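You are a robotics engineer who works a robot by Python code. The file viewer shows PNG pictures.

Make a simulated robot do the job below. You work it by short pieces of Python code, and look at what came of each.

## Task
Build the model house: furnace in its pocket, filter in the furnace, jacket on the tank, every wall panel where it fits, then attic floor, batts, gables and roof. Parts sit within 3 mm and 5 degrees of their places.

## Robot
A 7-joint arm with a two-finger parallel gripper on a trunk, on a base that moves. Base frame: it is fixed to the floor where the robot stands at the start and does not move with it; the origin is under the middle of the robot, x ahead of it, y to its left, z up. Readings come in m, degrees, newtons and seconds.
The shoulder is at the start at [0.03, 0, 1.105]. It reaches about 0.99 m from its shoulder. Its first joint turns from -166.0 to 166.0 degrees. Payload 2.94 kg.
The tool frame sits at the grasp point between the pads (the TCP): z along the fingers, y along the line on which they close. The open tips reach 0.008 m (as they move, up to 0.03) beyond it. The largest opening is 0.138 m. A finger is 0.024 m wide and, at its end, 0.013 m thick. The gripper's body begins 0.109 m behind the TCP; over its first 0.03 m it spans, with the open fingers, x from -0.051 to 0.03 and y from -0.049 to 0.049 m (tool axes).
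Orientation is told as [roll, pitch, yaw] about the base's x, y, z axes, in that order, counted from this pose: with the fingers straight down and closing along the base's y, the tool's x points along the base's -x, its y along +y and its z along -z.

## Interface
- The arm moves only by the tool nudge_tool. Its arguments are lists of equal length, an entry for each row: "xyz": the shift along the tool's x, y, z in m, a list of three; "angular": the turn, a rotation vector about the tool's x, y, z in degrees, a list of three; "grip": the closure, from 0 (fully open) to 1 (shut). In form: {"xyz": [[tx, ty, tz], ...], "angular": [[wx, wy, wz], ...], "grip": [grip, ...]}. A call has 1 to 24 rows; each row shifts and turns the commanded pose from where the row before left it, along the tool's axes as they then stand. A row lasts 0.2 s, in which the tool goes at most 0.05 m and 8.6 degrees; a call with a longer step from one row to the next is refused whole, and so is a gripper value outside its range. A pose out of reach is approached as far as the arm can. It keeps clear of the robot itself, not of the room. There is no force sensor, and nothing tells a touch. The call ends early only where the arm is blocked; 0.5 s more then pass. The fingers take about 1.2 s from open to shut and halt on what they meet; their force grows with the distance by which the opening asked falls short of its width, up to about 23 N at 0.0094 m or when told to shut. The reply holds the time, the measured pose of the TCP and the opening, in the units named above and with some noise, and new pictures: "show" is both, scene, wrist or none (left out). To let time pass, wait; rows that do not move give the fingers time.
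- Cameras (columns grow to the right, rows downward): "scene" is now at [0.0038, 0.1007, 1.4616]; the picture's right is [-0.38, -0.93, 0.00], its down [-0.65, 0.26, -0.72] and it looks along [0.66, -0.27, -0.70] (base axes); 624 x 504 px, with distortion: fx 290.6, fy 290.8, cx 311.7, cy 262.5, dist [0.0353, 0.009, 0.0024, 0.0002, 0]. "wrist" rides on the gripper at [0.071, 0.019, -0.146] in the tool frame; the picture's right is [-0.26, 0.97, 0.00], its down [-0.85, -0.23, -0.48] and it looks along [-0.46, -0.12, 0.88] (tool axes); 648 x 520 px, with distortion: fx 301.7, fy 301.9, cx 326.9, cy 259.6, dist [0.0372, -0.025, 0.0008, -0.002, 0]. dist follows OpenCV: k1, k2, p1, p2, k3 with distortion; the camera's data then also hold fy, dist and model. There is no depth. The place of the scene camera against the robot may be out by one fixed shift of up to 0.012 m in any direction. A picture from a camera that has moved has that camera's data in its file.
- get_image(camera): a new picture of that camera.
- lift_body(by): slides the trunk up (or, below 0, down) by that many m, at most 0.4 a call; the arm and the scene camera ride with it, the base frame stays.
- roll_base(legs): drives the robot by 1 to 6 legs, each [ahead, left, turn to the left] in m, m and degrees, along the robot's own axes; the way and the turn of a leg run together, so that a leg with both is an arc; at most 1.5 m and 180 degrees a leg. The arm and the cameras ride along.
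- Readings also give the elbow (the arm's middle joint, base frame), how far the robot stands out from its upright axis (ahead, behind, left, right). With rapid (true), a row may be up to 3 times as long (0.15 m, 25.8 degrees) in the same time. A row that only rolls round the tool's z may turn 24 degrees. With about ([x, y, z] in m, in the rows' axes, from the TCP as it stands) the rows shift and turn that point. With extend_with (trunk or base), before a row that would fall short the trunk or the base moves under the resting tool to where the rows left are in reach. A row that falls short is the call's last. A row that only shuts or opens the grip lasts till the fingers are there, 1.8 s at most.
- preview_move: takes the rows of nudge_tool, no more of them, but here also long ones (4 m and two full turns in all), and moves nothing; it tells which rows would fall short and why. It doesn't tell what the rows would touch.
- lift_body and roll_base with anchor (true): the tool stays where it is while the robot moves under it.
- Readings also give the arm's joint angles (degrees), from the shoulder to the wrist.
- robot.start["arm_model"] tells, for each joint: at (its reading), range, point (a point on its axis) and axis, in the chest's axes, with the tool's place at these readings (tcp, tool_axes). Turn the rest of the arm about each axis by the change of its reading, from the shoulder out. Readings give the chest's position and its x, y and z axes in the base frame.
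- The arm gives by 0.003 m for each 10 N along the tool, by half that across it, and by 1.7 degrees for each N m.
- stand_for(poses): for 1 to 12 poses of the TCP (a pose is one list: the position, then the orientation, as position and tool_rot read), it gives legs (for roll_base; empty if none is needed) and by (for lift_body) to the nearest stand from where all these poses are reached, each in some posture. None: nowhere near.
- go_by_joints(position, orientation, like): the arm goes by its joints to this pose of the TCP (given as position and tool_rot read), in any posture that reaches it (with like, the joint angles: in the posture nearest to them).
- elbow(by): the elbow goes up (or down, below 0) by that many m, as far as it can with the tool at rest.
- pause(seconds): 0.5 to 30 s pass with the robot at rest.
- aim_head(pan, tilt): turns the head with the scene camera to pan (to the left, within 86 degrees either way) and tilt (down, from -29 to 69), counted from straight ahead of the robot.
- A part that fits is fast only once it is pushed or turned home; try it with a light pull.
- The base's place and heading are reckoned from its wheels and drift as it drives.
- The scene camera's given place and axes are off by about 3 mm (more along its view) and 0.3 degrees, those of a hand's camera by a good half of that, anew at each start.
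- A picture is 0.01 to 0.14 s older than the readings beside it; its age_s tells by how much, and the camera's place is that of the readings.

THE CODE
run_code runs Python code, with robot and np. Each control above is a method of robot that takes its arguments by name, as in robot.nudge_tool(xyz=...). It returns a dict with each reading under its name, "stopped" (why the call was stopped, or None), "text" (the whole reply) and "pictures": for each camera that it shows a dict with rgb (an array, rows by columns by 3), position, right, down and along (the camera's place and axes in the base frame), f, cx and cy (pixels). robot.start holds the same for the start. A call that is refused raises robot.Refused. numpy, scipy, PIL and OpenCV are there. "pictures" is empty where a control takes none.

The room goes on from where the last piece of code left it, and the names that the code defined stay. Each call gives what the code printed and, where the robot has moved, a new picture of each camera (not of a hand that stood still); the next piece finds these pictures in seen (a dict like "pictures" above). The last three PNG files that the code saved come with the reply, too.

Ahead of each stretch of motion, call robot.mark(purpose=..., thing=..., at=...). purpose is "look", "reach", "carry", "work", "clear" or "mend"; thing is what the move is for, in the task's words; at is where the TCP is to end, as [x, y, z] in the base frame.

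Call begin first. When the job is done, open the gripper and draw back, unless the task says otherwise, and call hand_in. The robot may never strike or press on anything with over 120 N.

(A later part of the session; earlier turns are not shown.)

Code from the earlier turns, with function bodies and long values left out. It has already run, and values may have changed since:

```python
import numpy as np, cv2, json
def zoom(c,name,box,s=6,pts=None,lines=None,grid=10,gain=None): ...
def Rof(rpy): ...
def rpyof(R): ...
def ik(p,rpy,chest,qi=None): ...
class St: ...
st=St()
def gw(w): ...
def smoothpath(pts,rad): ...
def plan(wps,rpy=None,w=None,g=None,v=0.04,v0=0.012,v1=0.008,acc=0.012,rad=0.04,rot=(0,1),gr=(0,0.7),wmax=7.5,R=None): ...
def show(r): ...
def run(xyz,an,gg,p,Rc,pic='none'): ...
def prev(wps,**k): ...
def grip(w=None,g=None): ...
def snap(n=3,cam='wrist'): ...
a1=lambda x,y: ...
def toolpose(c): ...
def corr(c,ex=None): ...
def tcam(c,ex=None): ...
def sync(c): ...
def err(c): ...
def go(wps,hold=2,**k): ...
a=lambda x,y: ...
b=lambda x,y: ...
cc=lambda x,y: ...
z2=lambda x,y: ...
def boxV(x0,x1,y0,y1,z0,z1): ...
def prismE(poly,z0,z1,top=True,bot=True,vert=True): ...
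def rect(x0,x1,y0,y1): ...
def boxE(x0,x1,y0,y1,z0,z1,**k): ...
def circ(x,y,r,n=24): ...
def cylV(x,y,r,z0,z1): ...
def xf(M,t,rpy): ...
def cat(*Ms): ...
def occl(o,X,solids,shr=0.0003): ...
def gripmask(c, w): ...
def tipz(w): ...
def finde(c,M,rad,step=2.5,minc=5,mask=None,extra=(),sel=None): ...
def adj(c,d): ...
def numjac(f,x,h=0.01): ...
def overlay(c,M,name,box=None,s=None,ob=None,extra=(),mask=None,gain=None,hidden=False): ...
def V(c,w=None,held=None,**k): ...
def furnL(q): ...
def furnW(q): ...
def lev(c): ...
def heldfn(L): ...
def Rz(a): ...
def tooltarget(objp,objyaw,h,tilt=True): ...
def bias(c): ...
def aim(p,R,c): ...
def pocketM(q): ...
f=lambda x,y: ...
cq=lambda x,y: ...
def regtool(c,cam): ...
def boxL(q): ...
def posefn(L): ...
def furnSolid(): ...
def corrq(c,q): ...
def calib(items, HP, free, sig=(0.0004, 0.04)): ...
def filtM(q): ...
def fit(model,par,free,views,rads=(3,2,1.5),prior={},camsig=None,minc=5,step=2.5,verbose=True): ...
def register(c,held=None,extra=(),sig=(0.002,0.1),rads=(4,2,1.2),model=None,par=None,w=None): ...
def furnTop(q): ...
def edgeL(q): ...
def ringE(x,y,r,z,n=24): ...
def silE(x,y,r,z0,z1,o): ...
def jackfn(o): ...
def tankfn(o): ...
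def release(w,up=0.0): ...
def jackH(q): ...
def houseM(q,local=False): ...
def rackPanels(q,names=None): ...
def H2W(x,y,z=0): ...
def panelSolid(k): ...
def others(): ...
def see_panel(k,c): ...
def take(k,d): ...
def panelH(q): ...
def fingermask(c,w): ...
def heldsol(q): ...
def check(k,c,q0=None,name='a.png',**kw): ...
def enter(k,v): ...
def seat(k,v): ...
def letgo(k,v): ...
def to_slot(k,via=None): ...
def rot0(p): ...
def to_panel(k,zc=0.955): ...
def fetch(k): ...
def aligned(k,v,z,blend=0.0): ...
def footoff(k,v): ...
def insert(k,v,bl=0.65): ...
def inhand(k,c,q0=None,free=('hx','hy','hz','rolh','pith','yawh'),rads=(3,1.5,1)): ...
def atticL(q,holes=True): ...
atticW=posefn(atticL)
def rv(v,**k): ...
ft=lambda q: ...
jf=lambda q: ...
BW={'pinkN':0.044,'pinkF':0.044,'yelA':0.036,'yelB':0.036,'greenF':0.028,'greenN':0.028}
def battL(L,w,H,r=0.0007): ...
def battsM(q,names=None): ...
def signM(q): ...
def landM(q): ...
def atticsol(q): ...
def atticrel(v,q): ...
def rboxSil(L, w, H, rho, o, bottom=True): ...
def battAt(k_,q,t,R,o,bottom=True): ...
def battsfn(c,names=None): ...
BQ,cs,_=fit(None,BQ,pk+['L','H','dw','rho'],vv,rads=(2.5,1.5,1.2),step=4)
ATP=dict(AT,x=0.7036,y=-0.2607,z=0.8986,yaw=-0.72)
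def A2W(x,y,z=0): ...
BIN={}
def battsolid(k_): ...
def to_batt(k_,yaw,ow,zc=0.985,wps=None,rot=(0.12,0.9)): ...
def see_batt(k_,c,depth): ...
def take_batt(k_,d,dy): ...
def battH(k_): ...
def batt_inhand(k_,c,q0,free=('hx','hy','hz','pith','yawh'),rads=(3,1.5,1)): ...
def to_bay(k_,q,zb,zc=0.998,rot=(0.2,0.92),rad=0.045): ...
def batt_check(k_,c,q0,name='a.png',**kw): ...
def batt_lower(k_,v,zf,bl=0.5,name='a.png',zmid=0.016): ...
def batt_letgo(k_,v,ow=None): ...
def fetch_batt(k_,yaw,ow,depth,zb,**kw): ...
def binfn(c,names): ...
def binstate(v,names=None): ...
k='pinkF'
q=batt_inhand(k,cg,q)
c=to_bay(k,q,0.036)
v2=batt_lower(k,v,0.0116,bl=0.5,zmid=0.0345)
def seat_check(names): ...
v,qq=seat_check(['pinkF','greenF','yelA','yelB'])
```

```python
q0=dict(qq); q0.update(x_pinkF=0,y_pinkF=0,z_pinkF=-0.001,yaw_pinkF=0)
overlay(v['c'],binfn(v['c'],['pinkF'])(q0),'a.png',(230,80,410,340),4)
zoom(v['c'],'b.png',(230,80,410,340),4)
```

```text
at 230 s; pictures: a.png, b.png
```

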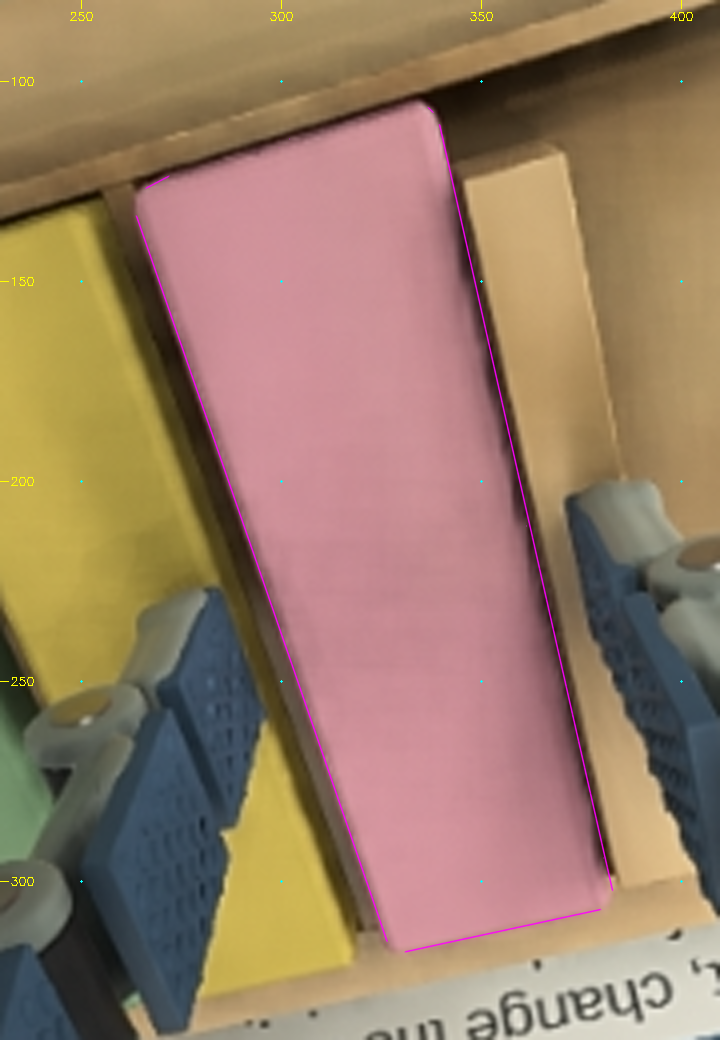

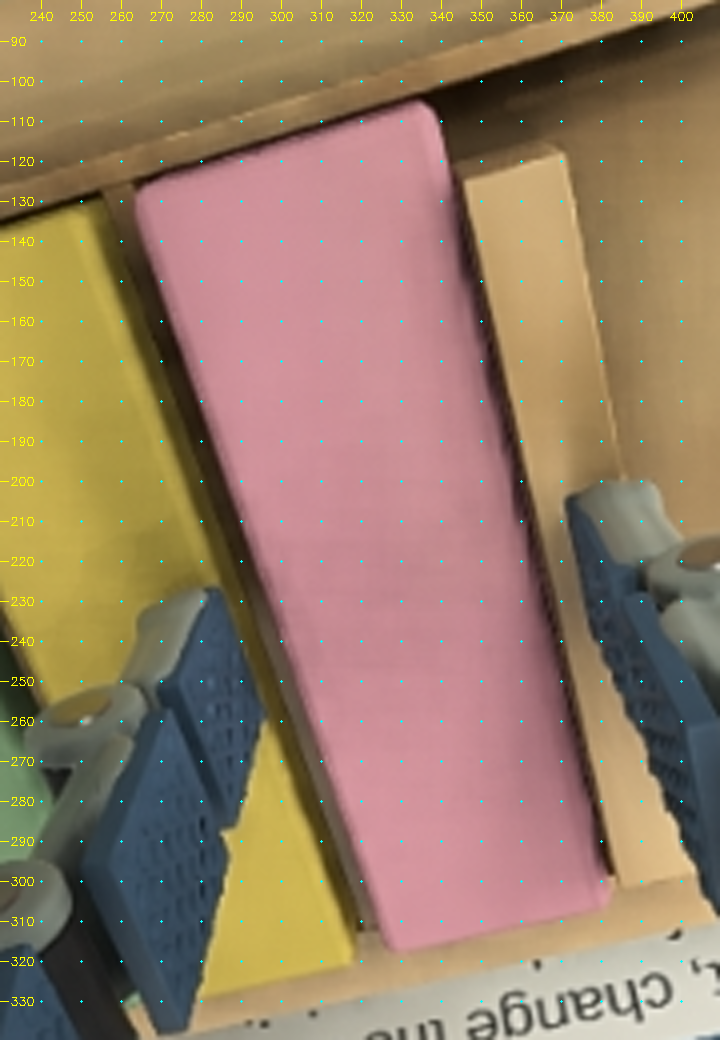

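```python
k='pinkN'
c=to_batt(k,BQ['yaw_'+k],0.066,rot=(0.1,0.88))
d,dy=see_batt(k,c,0.006)
```

```text
rows 23
t 234.3 pos [0.5231, -0.3846, 0.8755] rot [0.0, 0.0, 89.9] w 0.0656 stop None | cmd [ 0.5228 -0.384   0.876 ] [ 0.    0.   89.89] q [-8.8, 18.5, -30.9, 135.8, 19.2, 29.7, -127.5] chest [0.1848, -0.2728, 1.1037]
tool [ 0.523  -0.3836  0.8751] [ 2.600e-01 -7.000e-02  8.981e+01] err mm [ 0.2  0.4 -0.9] deg [ 0.07  0.26 -0.09]
x_pinkN=0.5239(0.0)  y_pinkN=-0.3843(0.1)  yaw_pinkN=89.80(0.07)  z=0.7989(0.2)
 view 0 n 238 mad 0.07
delta mm [  0.9  -0.7 -26.8] dyaw -0.01 moved mm 1.1 -0.3
at 234 s; pictures: scene, wrist, a.png
```

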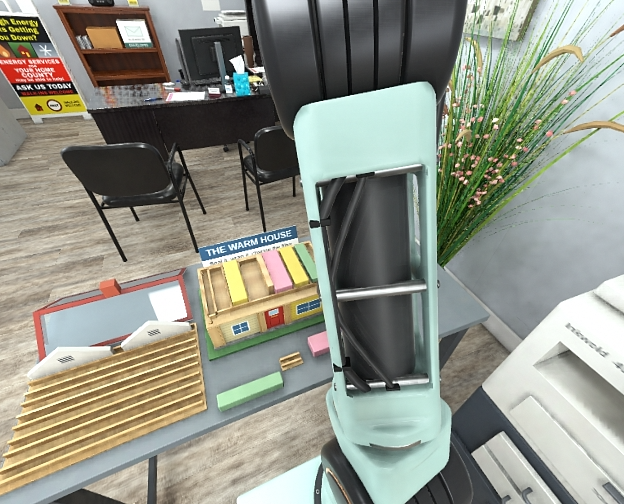

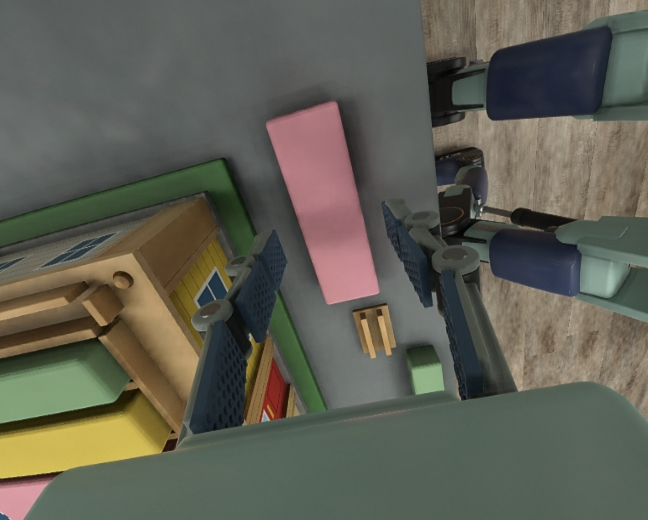

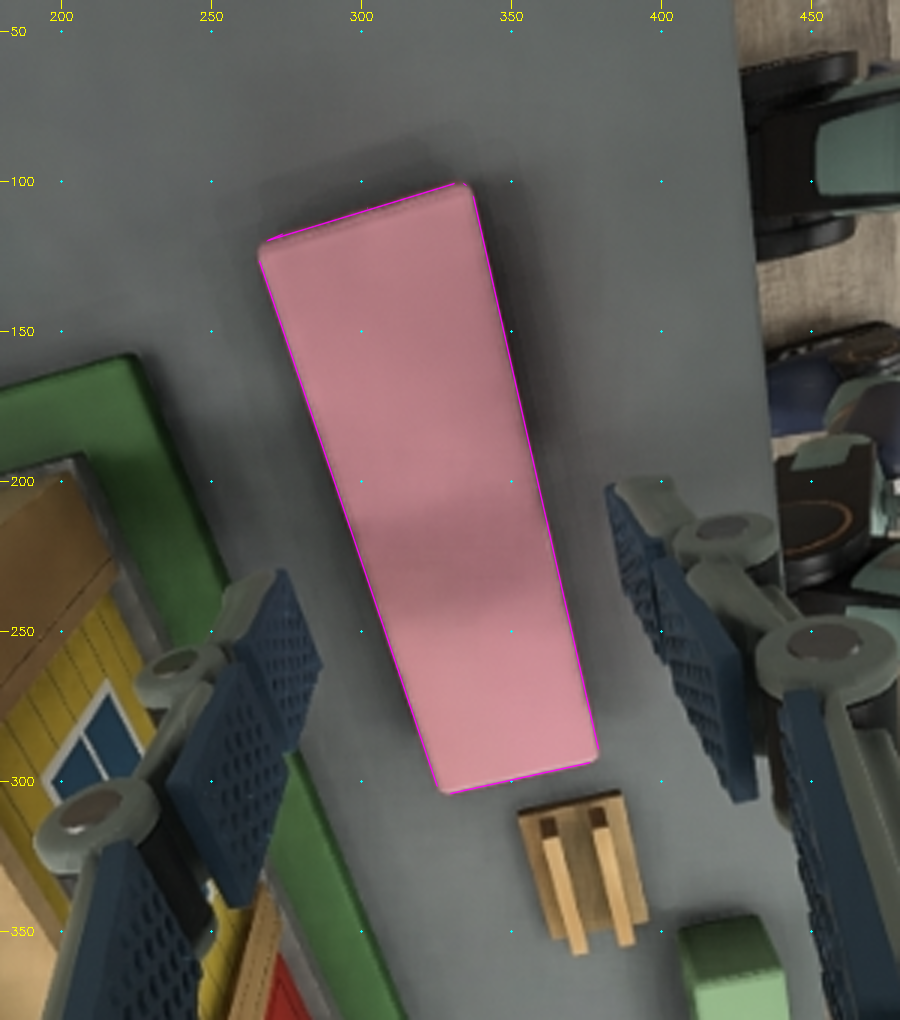

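```python
d[2]+=0.0005
cg=take_batt(k,d,dy); err(cg)
q=batt_inhand(k,cg,dict(hx=0,hy=-0.0003,hz=0.0053-tipz(BW[k]),rolh=0,pith=0.2,yawh=0))
print('depth',q['hz']+tipz(BW[k]), 'by pose',0.8255-(toolpose(cg)[0][2]-tipz(BW[k])))
overlay(lev(cg),battH(k)(q),'a.png',(180,30,480,380),3)
```

```text
rows 6
t 235.6 pos [0.5223, -0.3837, 0.851] rot [0.0, 0.0, 89.9] w 0.0656 stop None | cmd [ 0.5234 -0.3845  0.8497] [ 0.    0.   89.89] q [-4.8, 22.5, -26.9, 136.2, 23.6, 25.5, -131.6] chest [0.1849, -0.2729, 1.1037]
t 236.4 pos [0.5222, -0.3837, 0.851] rot [0.0, 0.0, 89.9] w 0.0444 stop None | cmd [ 0.5234 -0.3845  0.8497] [ 0.    0.   89.89] q [-4.8, 22.5, -26.9, 136.2, 23.6, 25.5, -131.6] chest [0.1848, -0.2729, 1.1037]
tool [ 0.5228 -0.3848  0.8504] [ 1.600e-01 -7.000e-02  8.983e+01] err mm [-0.6 -0.3  0.7] deg [ 0.07  0.16 -0.06]
hx=0.0008(0.1)  hy=-0.0005(0.0)  hz=-0.0247(0.2)  pith=0.42(0.18)  yawh=-0.06(0.05)
 view 0 n 268 mad 0.08
depth 0.004184266556785554 by pose 0.00394100349314952
at 236 s; pictures: scene, wrist, a.png
```

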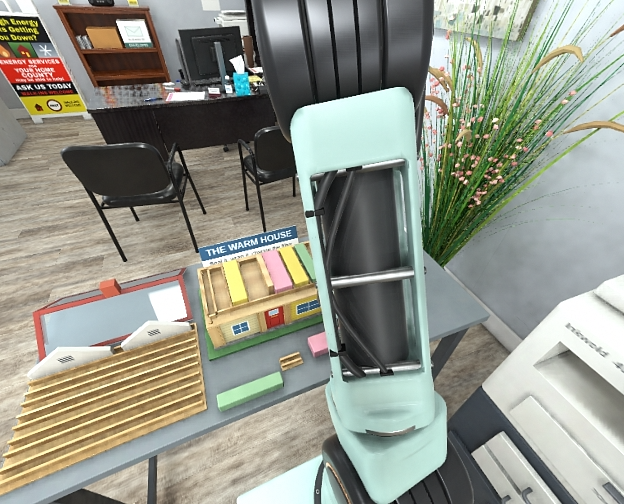

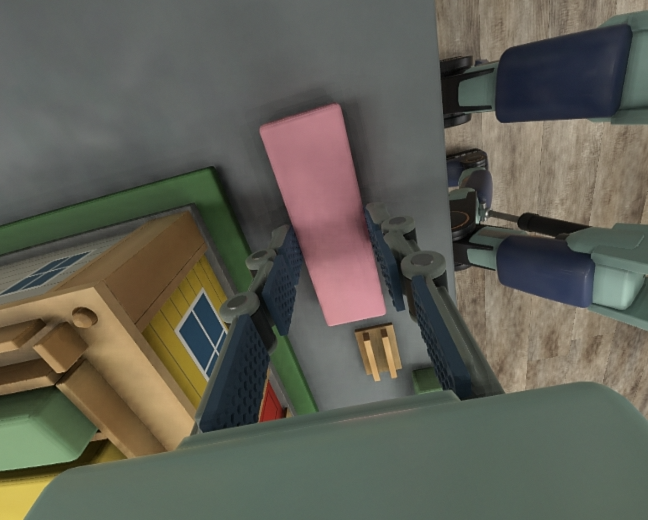

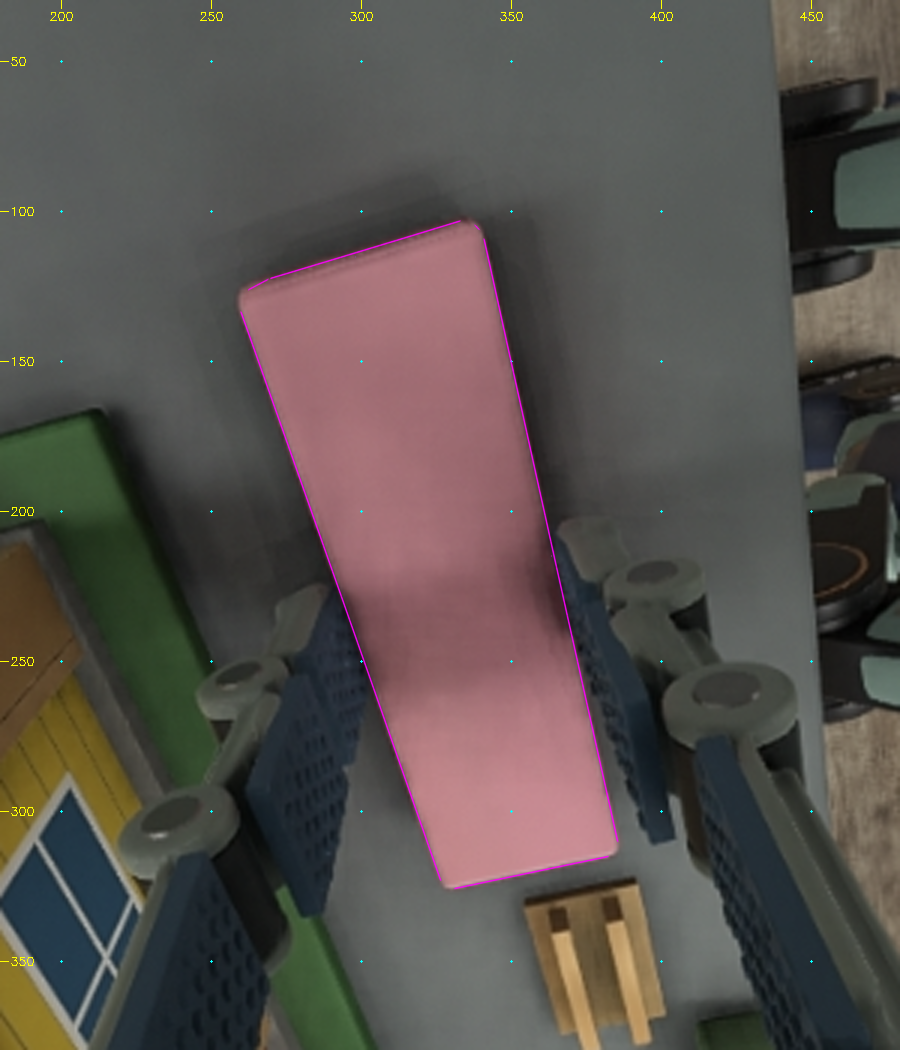

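```python
c=to_bay(k,q,0.036,rot=(0.24,0.93)); v=batt_check(k,c,q)
```

```text
rows 27
t 242.4 pos [0.7029, -0.2306, 0.9919] rot [0.0, 0.0, -0.9] w 0.0444 stop None | cmd [ 0.7026 -0.2311  0.9905] [ 0.    0.   -0.66] q [-32.3, 27.3, -35.5, 98.5, 17.9, 60.0, -8.4] chest [0.1849, -0.2729, 1.1037]
hx=0.0003(0.1)  hy=-0.0001(0.1)  hz=-0.0246(0.2)  pith=0.33(0.19)  yawh=0.17(0.06)
 view 0 n 264 mad 0.15
 view 0 n 1246 mad 0.15 [ 0.7 -0.4  0.5] [ 0.12  0.04 -0.07]
 tool [ 0.7031 -0.23    0.9925] [ 0.1   0.1  -0.84] vs cmd mm [0.5 1.1 2.1] [ 0.1   0.1  -0.18]
 batt foot ends (x,y,z over floor) mm [[-0.8, 0.6, 38.7], [-0.8, 0.7, 37.7]] dyaw 0.05 tips over floor 60.5
at 242 s; pictures: scene, wrist, a.png
```

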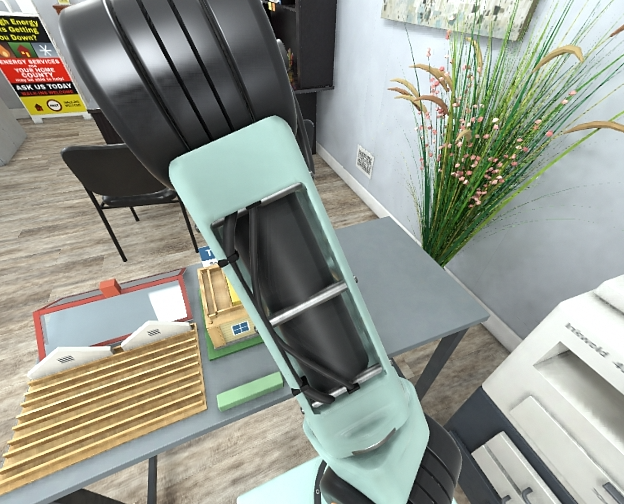

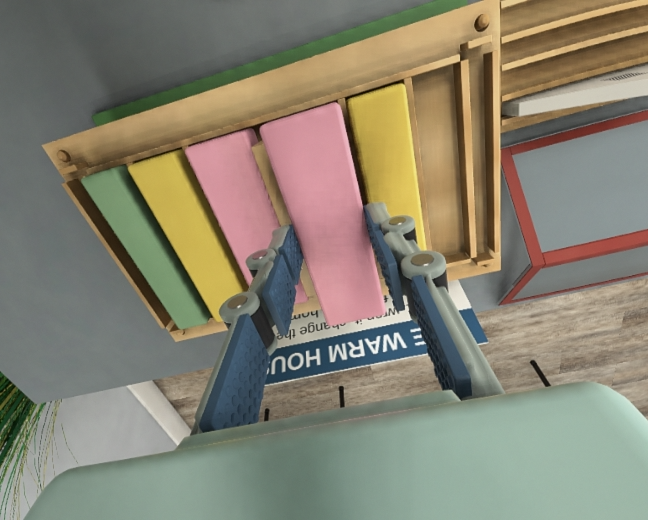

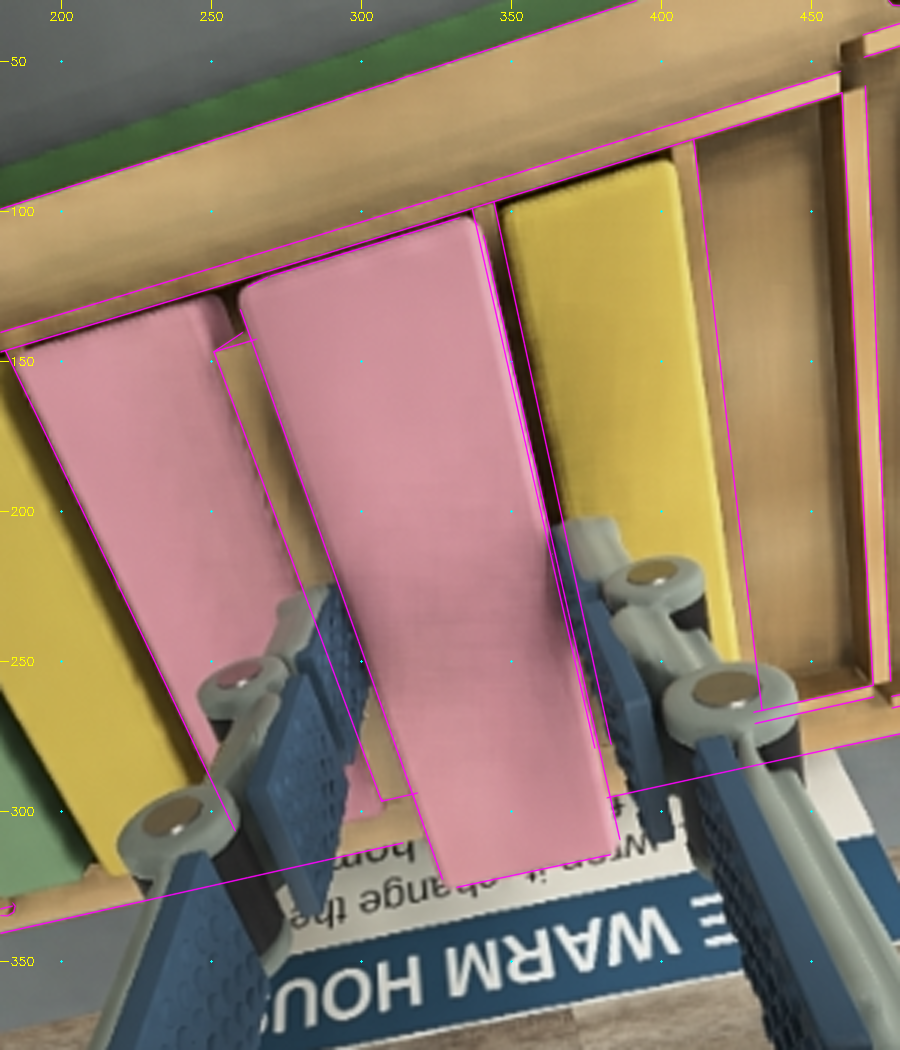

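```python
v2=batt_lower(k,v,0.0114,bl=0.5,zmid=0.0345)
```

```text
t 244.9 pos [0.7032, -0.2301, 0.9656] rot [0.0, 0.0, -0.9] w 0.0444 stop None | cmd [ 0.7034 -0.2317  0.9637] [ 0.    0.   -0.66] q [-31.3, 29.3, -34.2, 100.3, 19.2, 56.4, -9.5] chest [0.1848, -0.2729, 1.1037]
hx=0.0004(0.1)  hy=-0.0003(0.0)  hz=-0.0245(0.2)  pith=0.27(0.18)  yawh=0.02(0.05)
 view 0 n 267 mad 0.06
 view 0 n 1428 mad 0.18 [1.3 1.8 0.6] [ 0.02  0.04 -0.01]
 tool [ 0.703  -0.2296  0.965 ] [-0.06  0.06 -0.85] vs cmd mm [-0.3  2.1  1.3] [-0.06  0.06 -0.19]
 batt foot ends (x,y,z over floor) mm [[-0.7, 0.9, 11.2], [-0.7, 0.6, 10.4]] dyaw -0.11 tips over floor 33.0
at 245 s; pictures: scene, wrist, a.png
```

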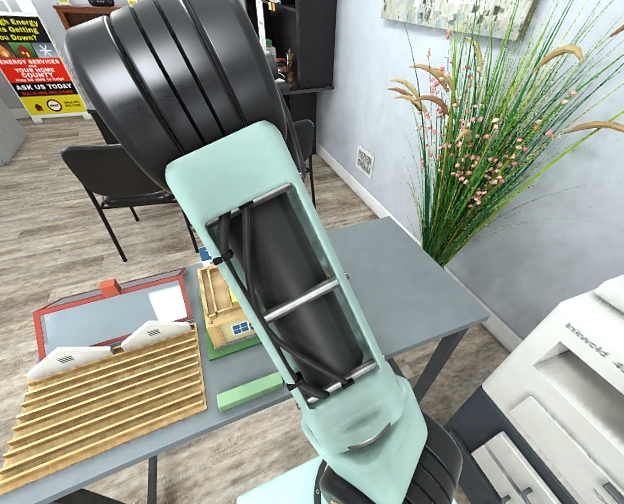

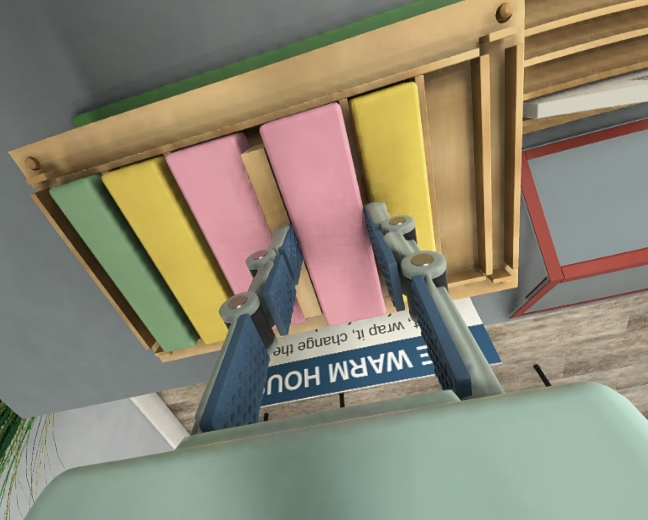

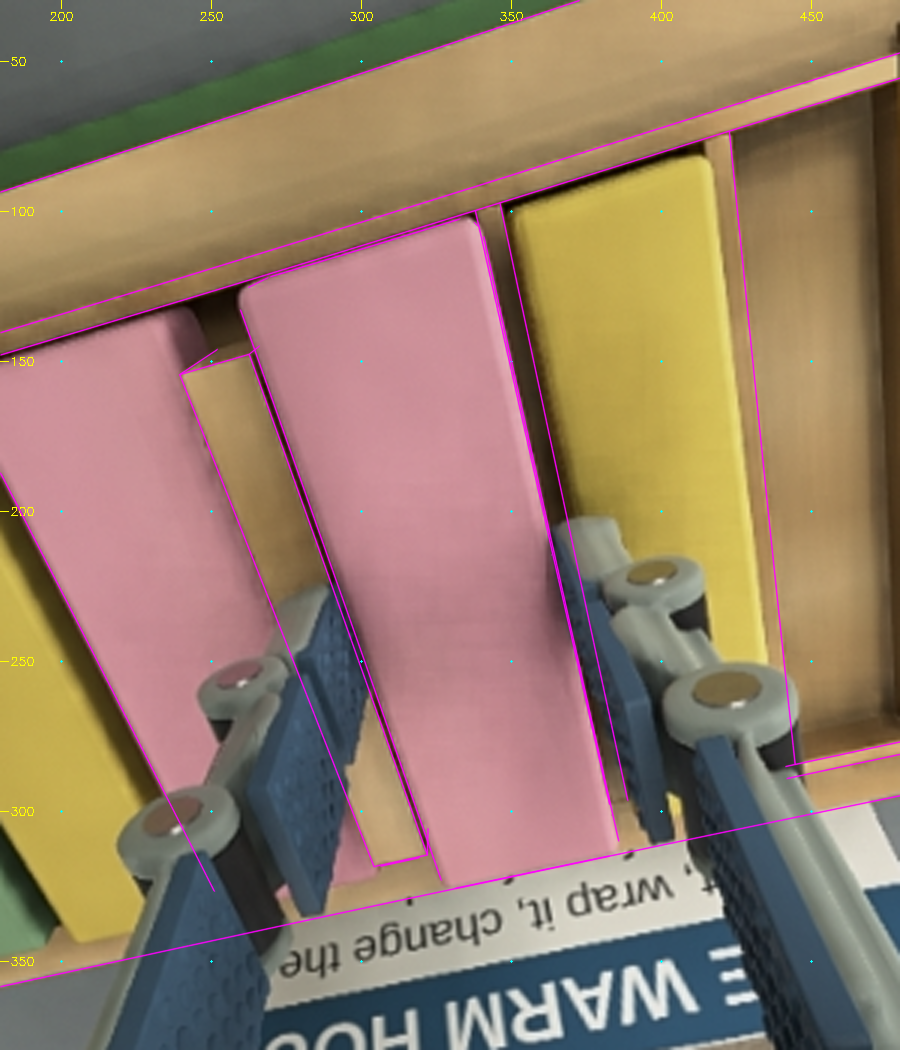

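```python
dd=np.array([0.0005,-0.0007,0.0])
run([(st.R.T@dd).tolist(),[0,0,0]],[[0,0,0]]*2,[st.g]*2,st.p+dd,st.R)
batt_letgo(k,v2)
def seat_check(names,box=(120,30,560,380),s=2):
    c=snap(3)
    ex=sum([battsolid(j) for j in BIN],[])
    v=register(c,extra=ex,model=atticW,par=ATP,rads=(4,2,1.2))
    q0=dict(BQ)
    for j in names: q0.update({'x_'+j:0,'y_'+j:0,'z_'+j:-0.001,'yaw_'+j:0})
    overlay(v['c'],binfn(v['c'],names)(q0),'a.png',box,s)
    return v,q0
v,qq=seat_check(['pinkF','pinkN','greenF','yelA','yelB'],(140,60,460,370),3)
```

```text
t 245.4 pos [0.704, -0.229, 0.9643] rot [0.0, 0.0, -0.9] w 0.0444 stop None | cmd [ 0.7039 -0.2324  0.9637] [ 0.    0.   -0.66] q [-31.2, 29.4, -34.2, 100.1, 19.3, 56.5, -9.6] chest [0.1849, -0.2729, 1.1037]
t 246.0 pos [0.704, -0.2289, 0.9643] rot [0.0, 0.0, -0.9] w 0.0536 stop None | cmd [ 0.7039 -0.2324  0.9637] [ 0.    0.   -0.66] q [-31.2, 29.4, -34.2, 100.1, 19.3, 56.4, -9.6] chest [0.1848, -0.2729, 1.1037]
 view 0 n 1681 mad 0.18 [ 0.4  0.4 -0.2] [ 0.05  0.02 -0.07]
 tool [ 0.7039 -0.23    0.965 ] [-0.01  0.07 -0.85] vs cmd mm [0.1 2.3 1.3] [-0.01  0.07 -0.18]
at 246 s; pictures: scene, wrist, a.png
```

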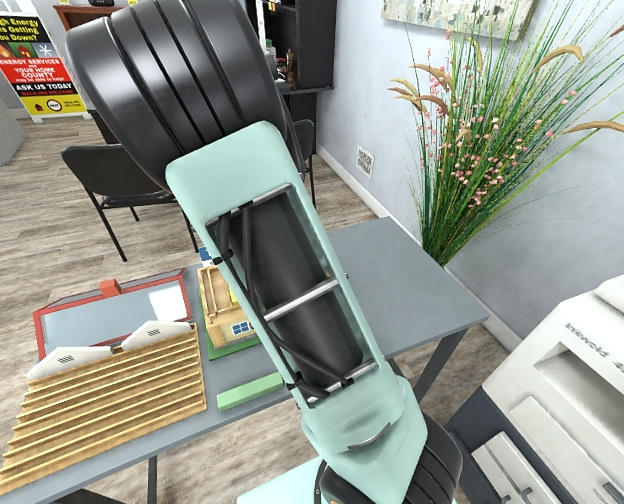

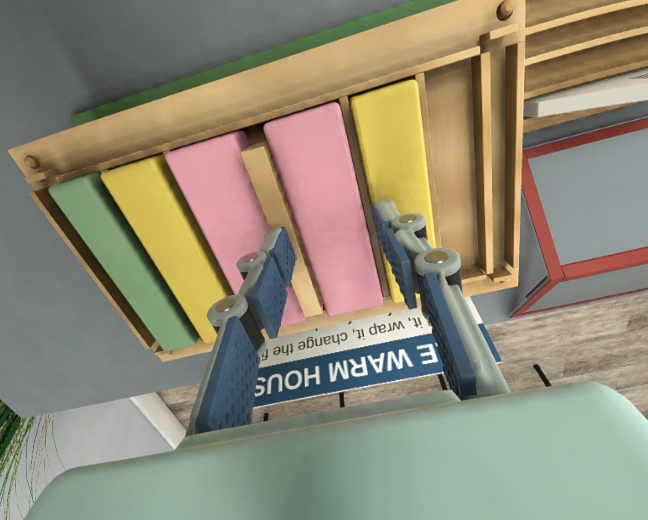

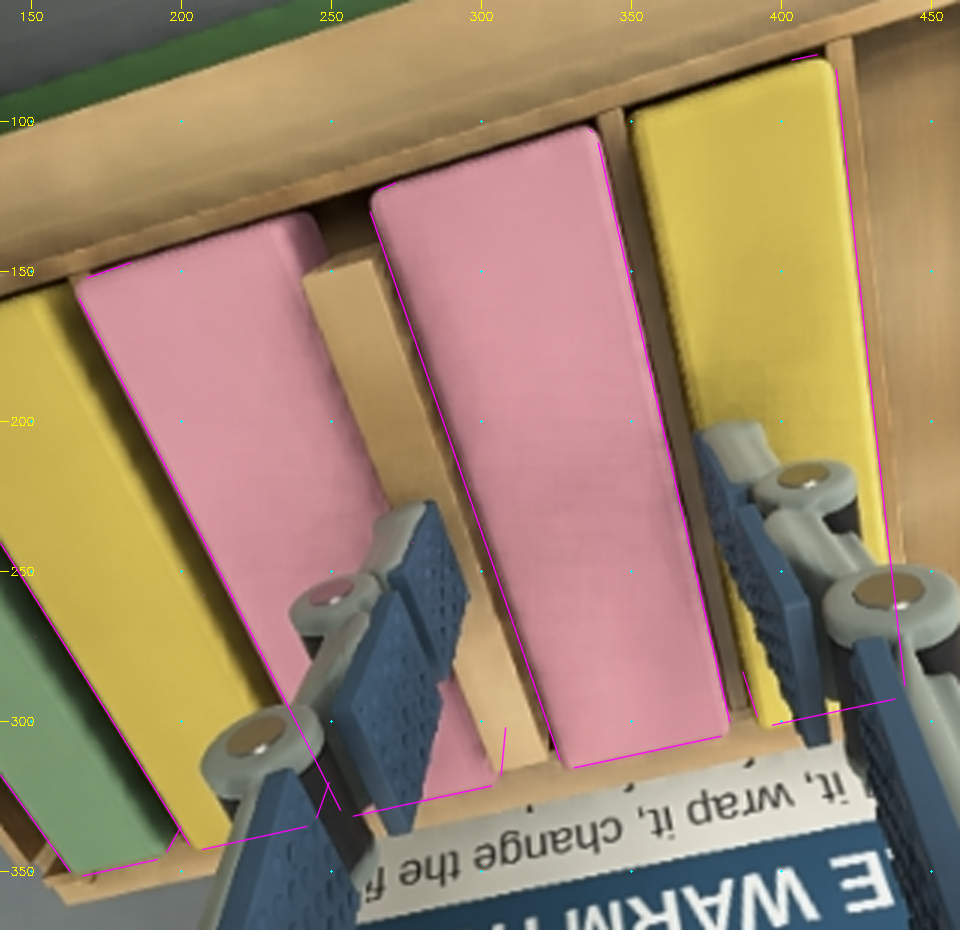

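```python
k='greenN'
c=to_batt(k,BQ['yaw_'+k],0.052,rot=(0.1,0.88))
d,dy=see_batt(k,c,0.0075)
```

```text
rows 23
t 250.7 pos [0.4755, -0.1559, 0.8771] rot [-0.1, 0.0, 89.1] w 0.0525 stop None | cmd [ 0.4767 -0.1562  0.876 ] [ 0.    0.   89.19] q [-42.5, 12.4, -19.2, 143.1, 9.8, 25.3, -74.2] chest [0.1843, -0.2738, 1.1058]
tool [ 0.4752 -0.1547  0.8772] [-2.000e-02 -1.400e-01  8.908e+01] err mm [-1.5  1.5  1.2] deg [ 0.14 -0.02 -0.12]
x_greenN=0.4771(0.1)  y_greenN=-0.1544(0.4)  yaw_greenN=89.19(0.10)  z=0.7991(0.6)
 view 0 n 108 mad 0.06
delta mm [  1.9   0.3 -29.3] dyaw 0.11 moved mm 0.4 1.8
at 251 s; pictures: scene, wrist, a.png
```

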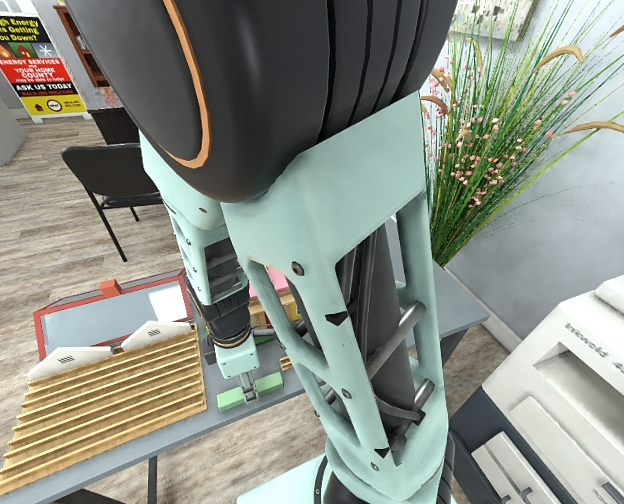

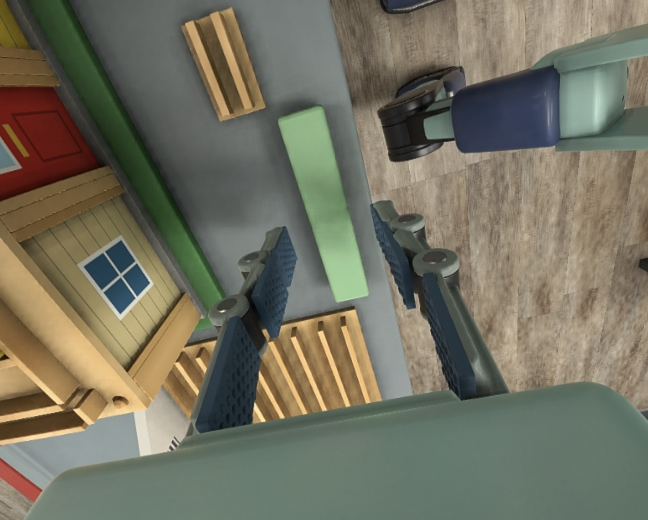

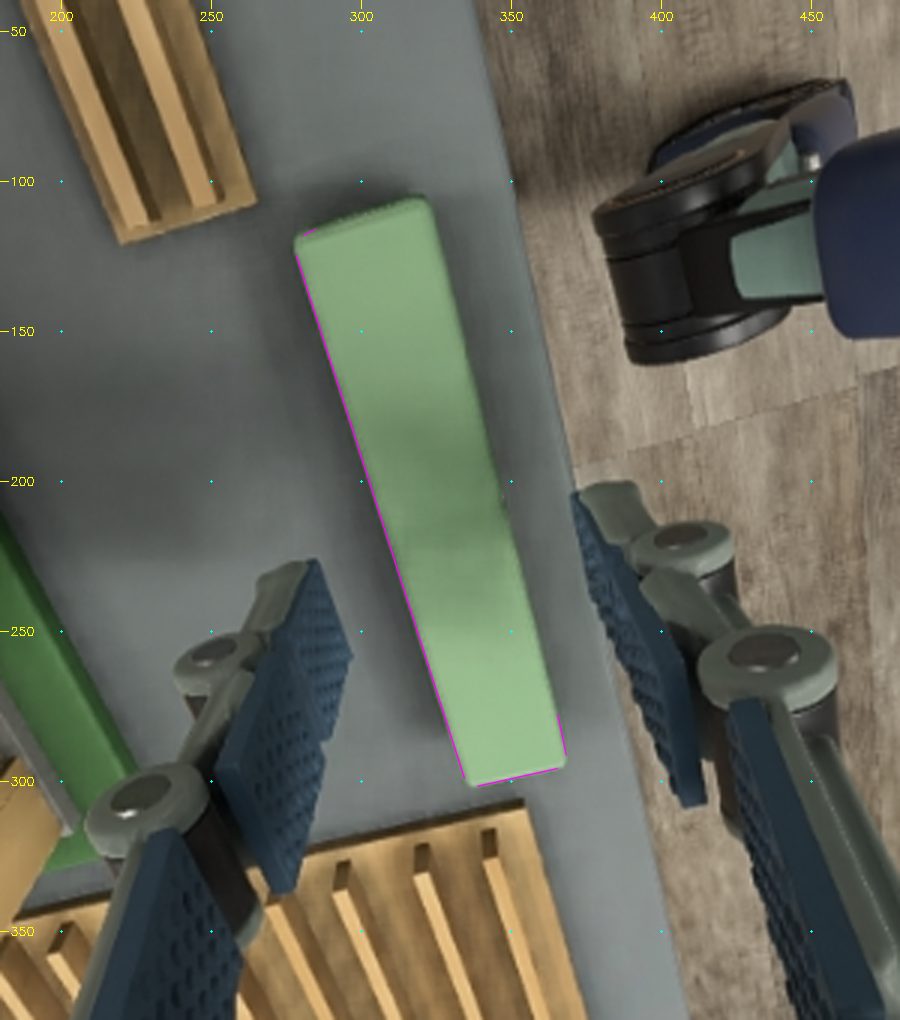

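```python
cg=take_batt(k,d,dy)
q=batt_inhand(k,cg,dict(hx=0,hy=-0.0003,hz=0.0075-tipz(BW[k]),rolh=0,pith=0.2,yawh=0))
print('depth',q['hz']+tipz(BW[k]))
assert 0.004<q['hz']+tipz(BW[k])<0.011
c=to_bay(k,q,0.020,rot=(0.2,0.9)); v=batt_check(k,c,q)
```

```text
rows 6
t 252.0 pos [0.4768, -0.1539, 0.8475] rot [-0.1, 0.0, 89.1] w 0.0525 stop None | cmd [ 0.478  -0.156   0.8467] [ 0.    0.   89.19] q [-41.3, 18.1, -18.2, 143.3, 16.7, 20.2, -80.8] chest [0.1848, -0.2748, 1.1039]
t 252.8 pos [0.4771, -0.1535, 0.8477] rot [-0.1, 0.0, 89.1] w 0.0284 stop None | cmd [ 0.478  -0.156   0.8467] [ 0.    0.   89.19] q [-41.4, 18.1, -18.2, 143.3, 16.6, 20.2, -80.7] chest [0.1849, -0.2748, 1.1039]
hx=-0.0013(0.1)  hy=-0.0005(0.1)  hz=-0.0224(0.2)  pith=0.22(0.20)  yawh=-0.06(0.07)
 view 0 n 258 mad 0.18
depth 0.007277432054515136
rows 27
t 258.6 pos [0.7051, -0.1444, 0.9737] rot [-0.1, -0.2, -0.6] w 0.0284 stop None | cmd [ 0.7057 -0.1451  0.9721] [-0.   -0.   -0.66] q [-38.0, 30.5, -31.1, 96.0, 17.8, 58.5, 1.5] chest [0.1848, -0.2723, 1.1059]
hx=-0.0020(0.1)  hy=-0.0005(0.1)  hz=-0.0219(0.2)  pith=-0.06(0.17)  yawh=-0.17(0.07)
 view 0 n 289 mad 0.23
 view 0 n 930 mad 0.14 [ 1.1 -0.3 -0.1] [0.1  0.09 0.01]
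 tool [ 0.706  -0.1441  0.974 ] [ 0.07 -0.07 -0.6 ] vs cmd mm [0.3 1.  1.8] [ 0.07 -0.07  0.06]
 batt foot ends (x,y,z over floor) mm [[-1.0, 0.3, 22.1], [-1.0, 0.1, 22.4]] dyaw -0.05 tips over floor 41.1
at 259 s; pictures: scene, wrist, a.png
```

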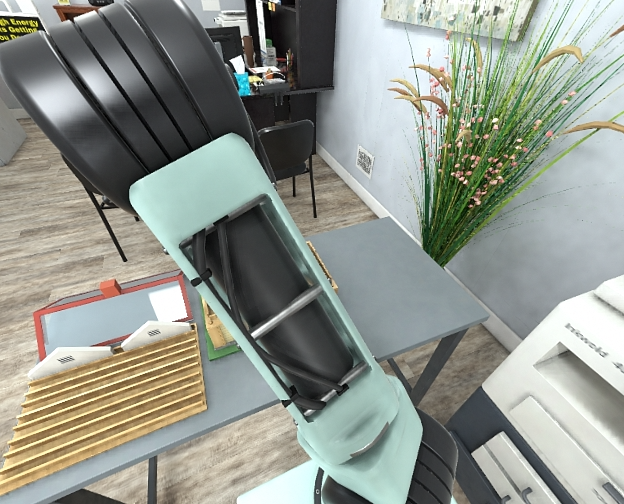

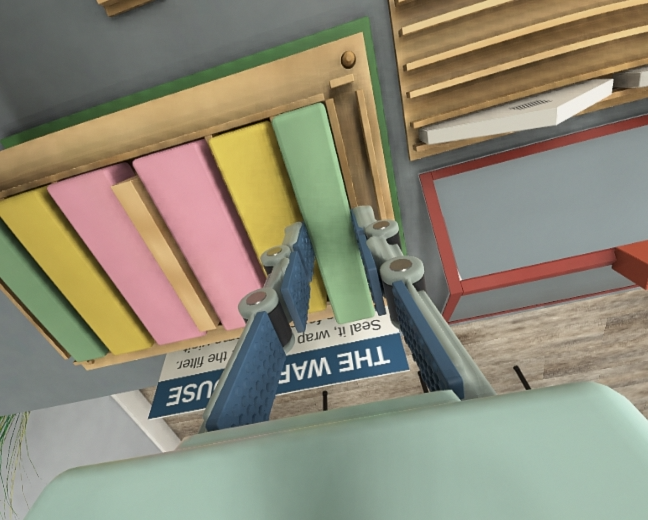

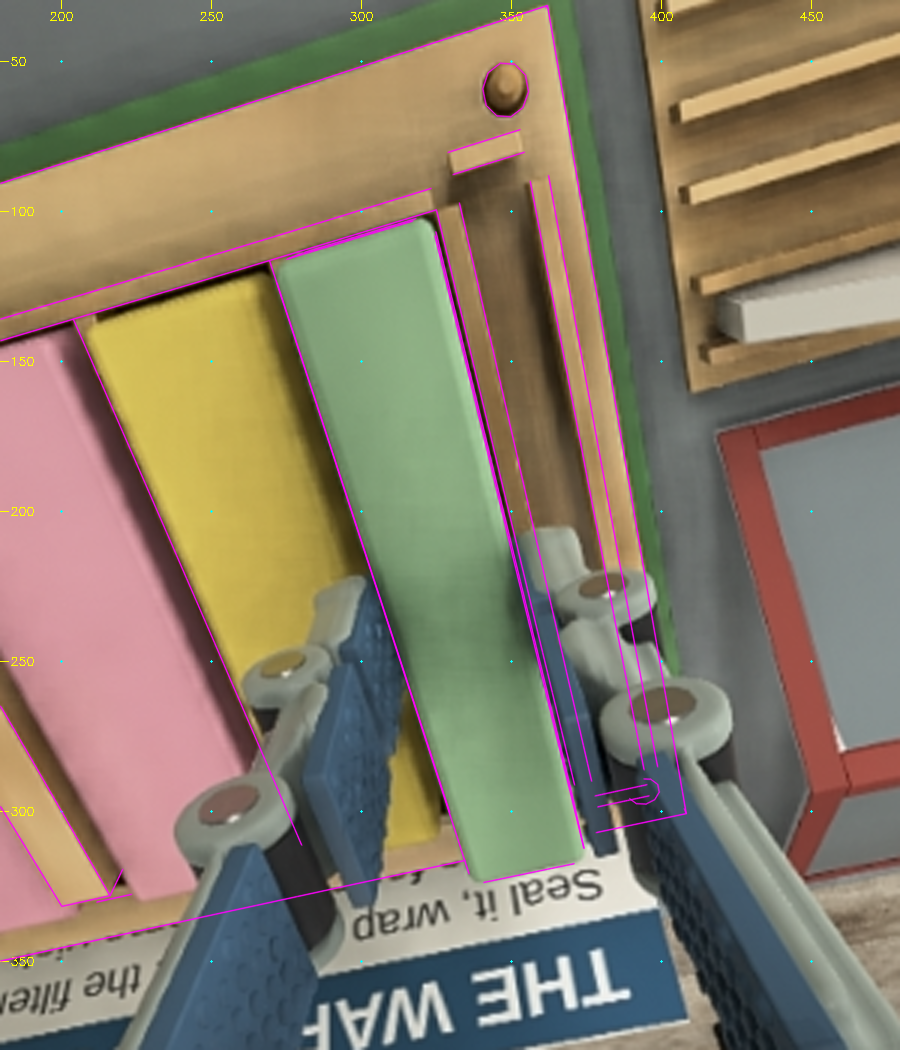

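```python
v2=batt_lower(k,v,0.0087,bl=0.5,zmid=0.016)
```

```text
t 260.3 pos [0.7073, -0.1452, 0.9595] rot [0.0, -0.2, -0.6] w 0.0284 stop None | cmd [ 0.7065 -0.1453  0.9586] [-0.   -0.   -0.66] q [-37.4, 31.7, -30.5, 96.5, 18.5, 56.8, 1.0] chest [0.1848, -0.2722, 1.1059]
hx=-0.0023(0.1)  hy=-0.0002(0.1)  hz=-0.0215(0.2)  pith=-0.29(0.17)  yawh=0.19(0.07)
 view 0 n 289 mad 0.18
 view 0 n 956 mad 0.14 [0.6 0.6 0. ] [ 0.11  0.04 -0.01]
 tool [ 0.7073 -0.1442  0.96  ] [ 0.05  0.01 -0.61] vs cmd mm [0.8 1.1 1.5] [0.05 0.01 0.05]
 batt foot ends (x,y,z over floor) mm [[0.1, 0.0, 8.4], [0.1, 0.7, 9.1]] dyaw 0.30 tips over floor 27.2
at 260 s; pictures: scene, wrist, a.png
```

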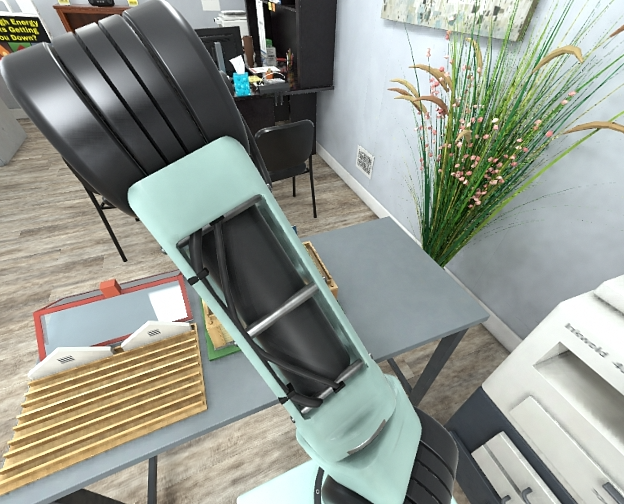

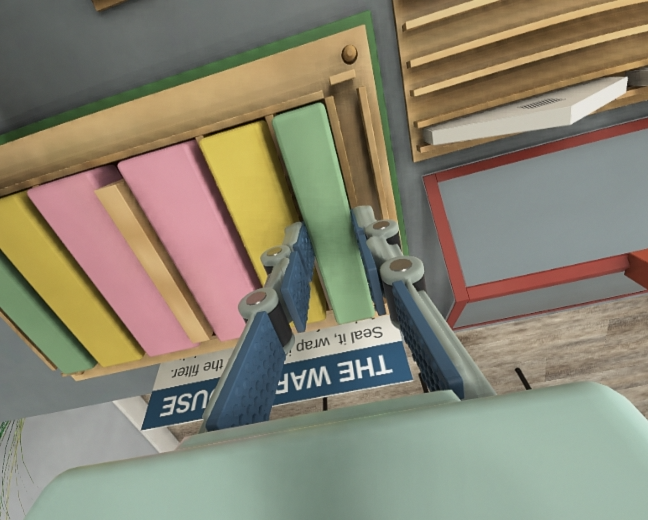

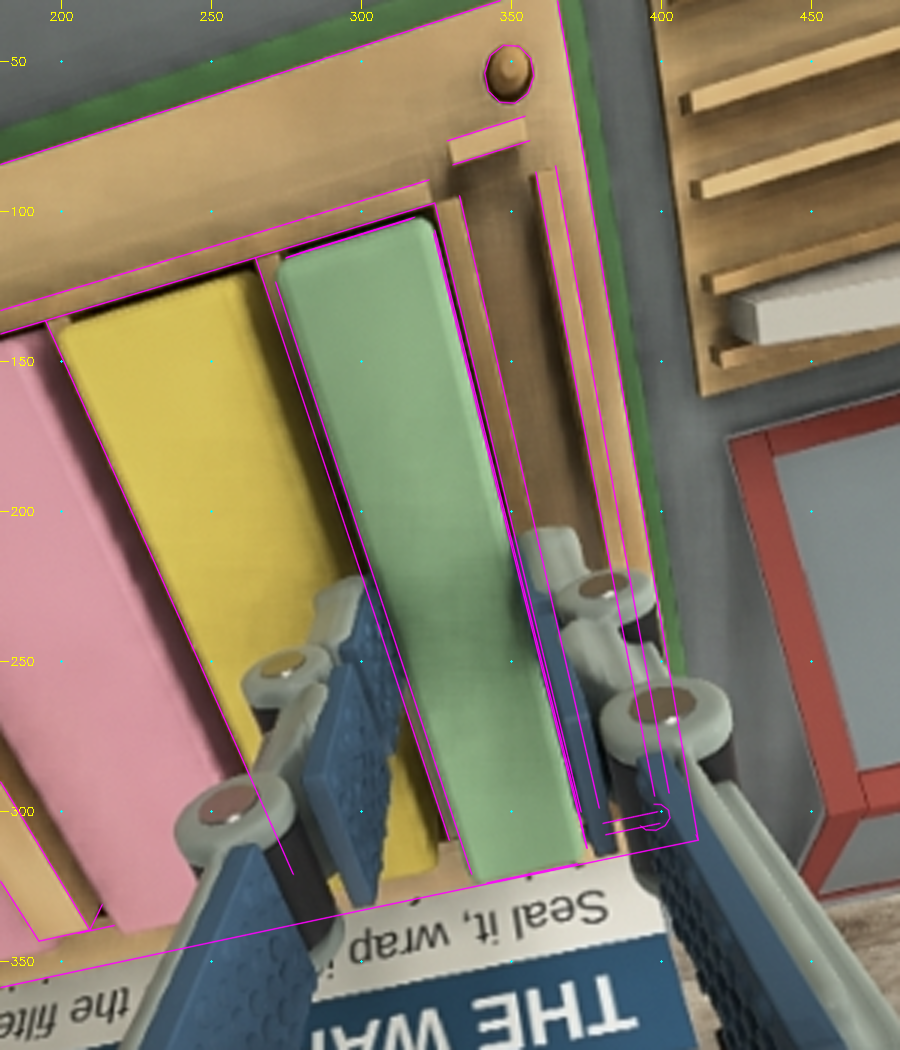

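```python
batt_letgo(k,v2)
v,qq=seat_check(['greenN','pinkF','pinkN','greenF','yelA','yelB'],(0,60,420,400),2.5)
GV=[v]
```

```text
t 260.9 pos [0.7073, -0.1452, 0.9595] rot [0.0, -0.2, -0.6] w 0.0377 stop None | cmd [ 0.7065 -0.1453  0.9586] [-0.   -0.   -0.66] q [-37.4, 31.7, -30.5, 96.5, 18.5, 56.8, 1.0] chest [0.1848, -0.2723, 1.1059]
 view 0 n 1183 mad 0.15 [0.6 0.6 0. ] [ 0.12  0.02 -0.02]
 tool [ 0.7074 -0.1442  0.96  ] [ 0.05 -0.01 -0.62] vs cmd mm [0.8 1.  1.5] [ 0.05 -0.01  0.04]
at 261 s; pictures: scene, wrist, a.png
```

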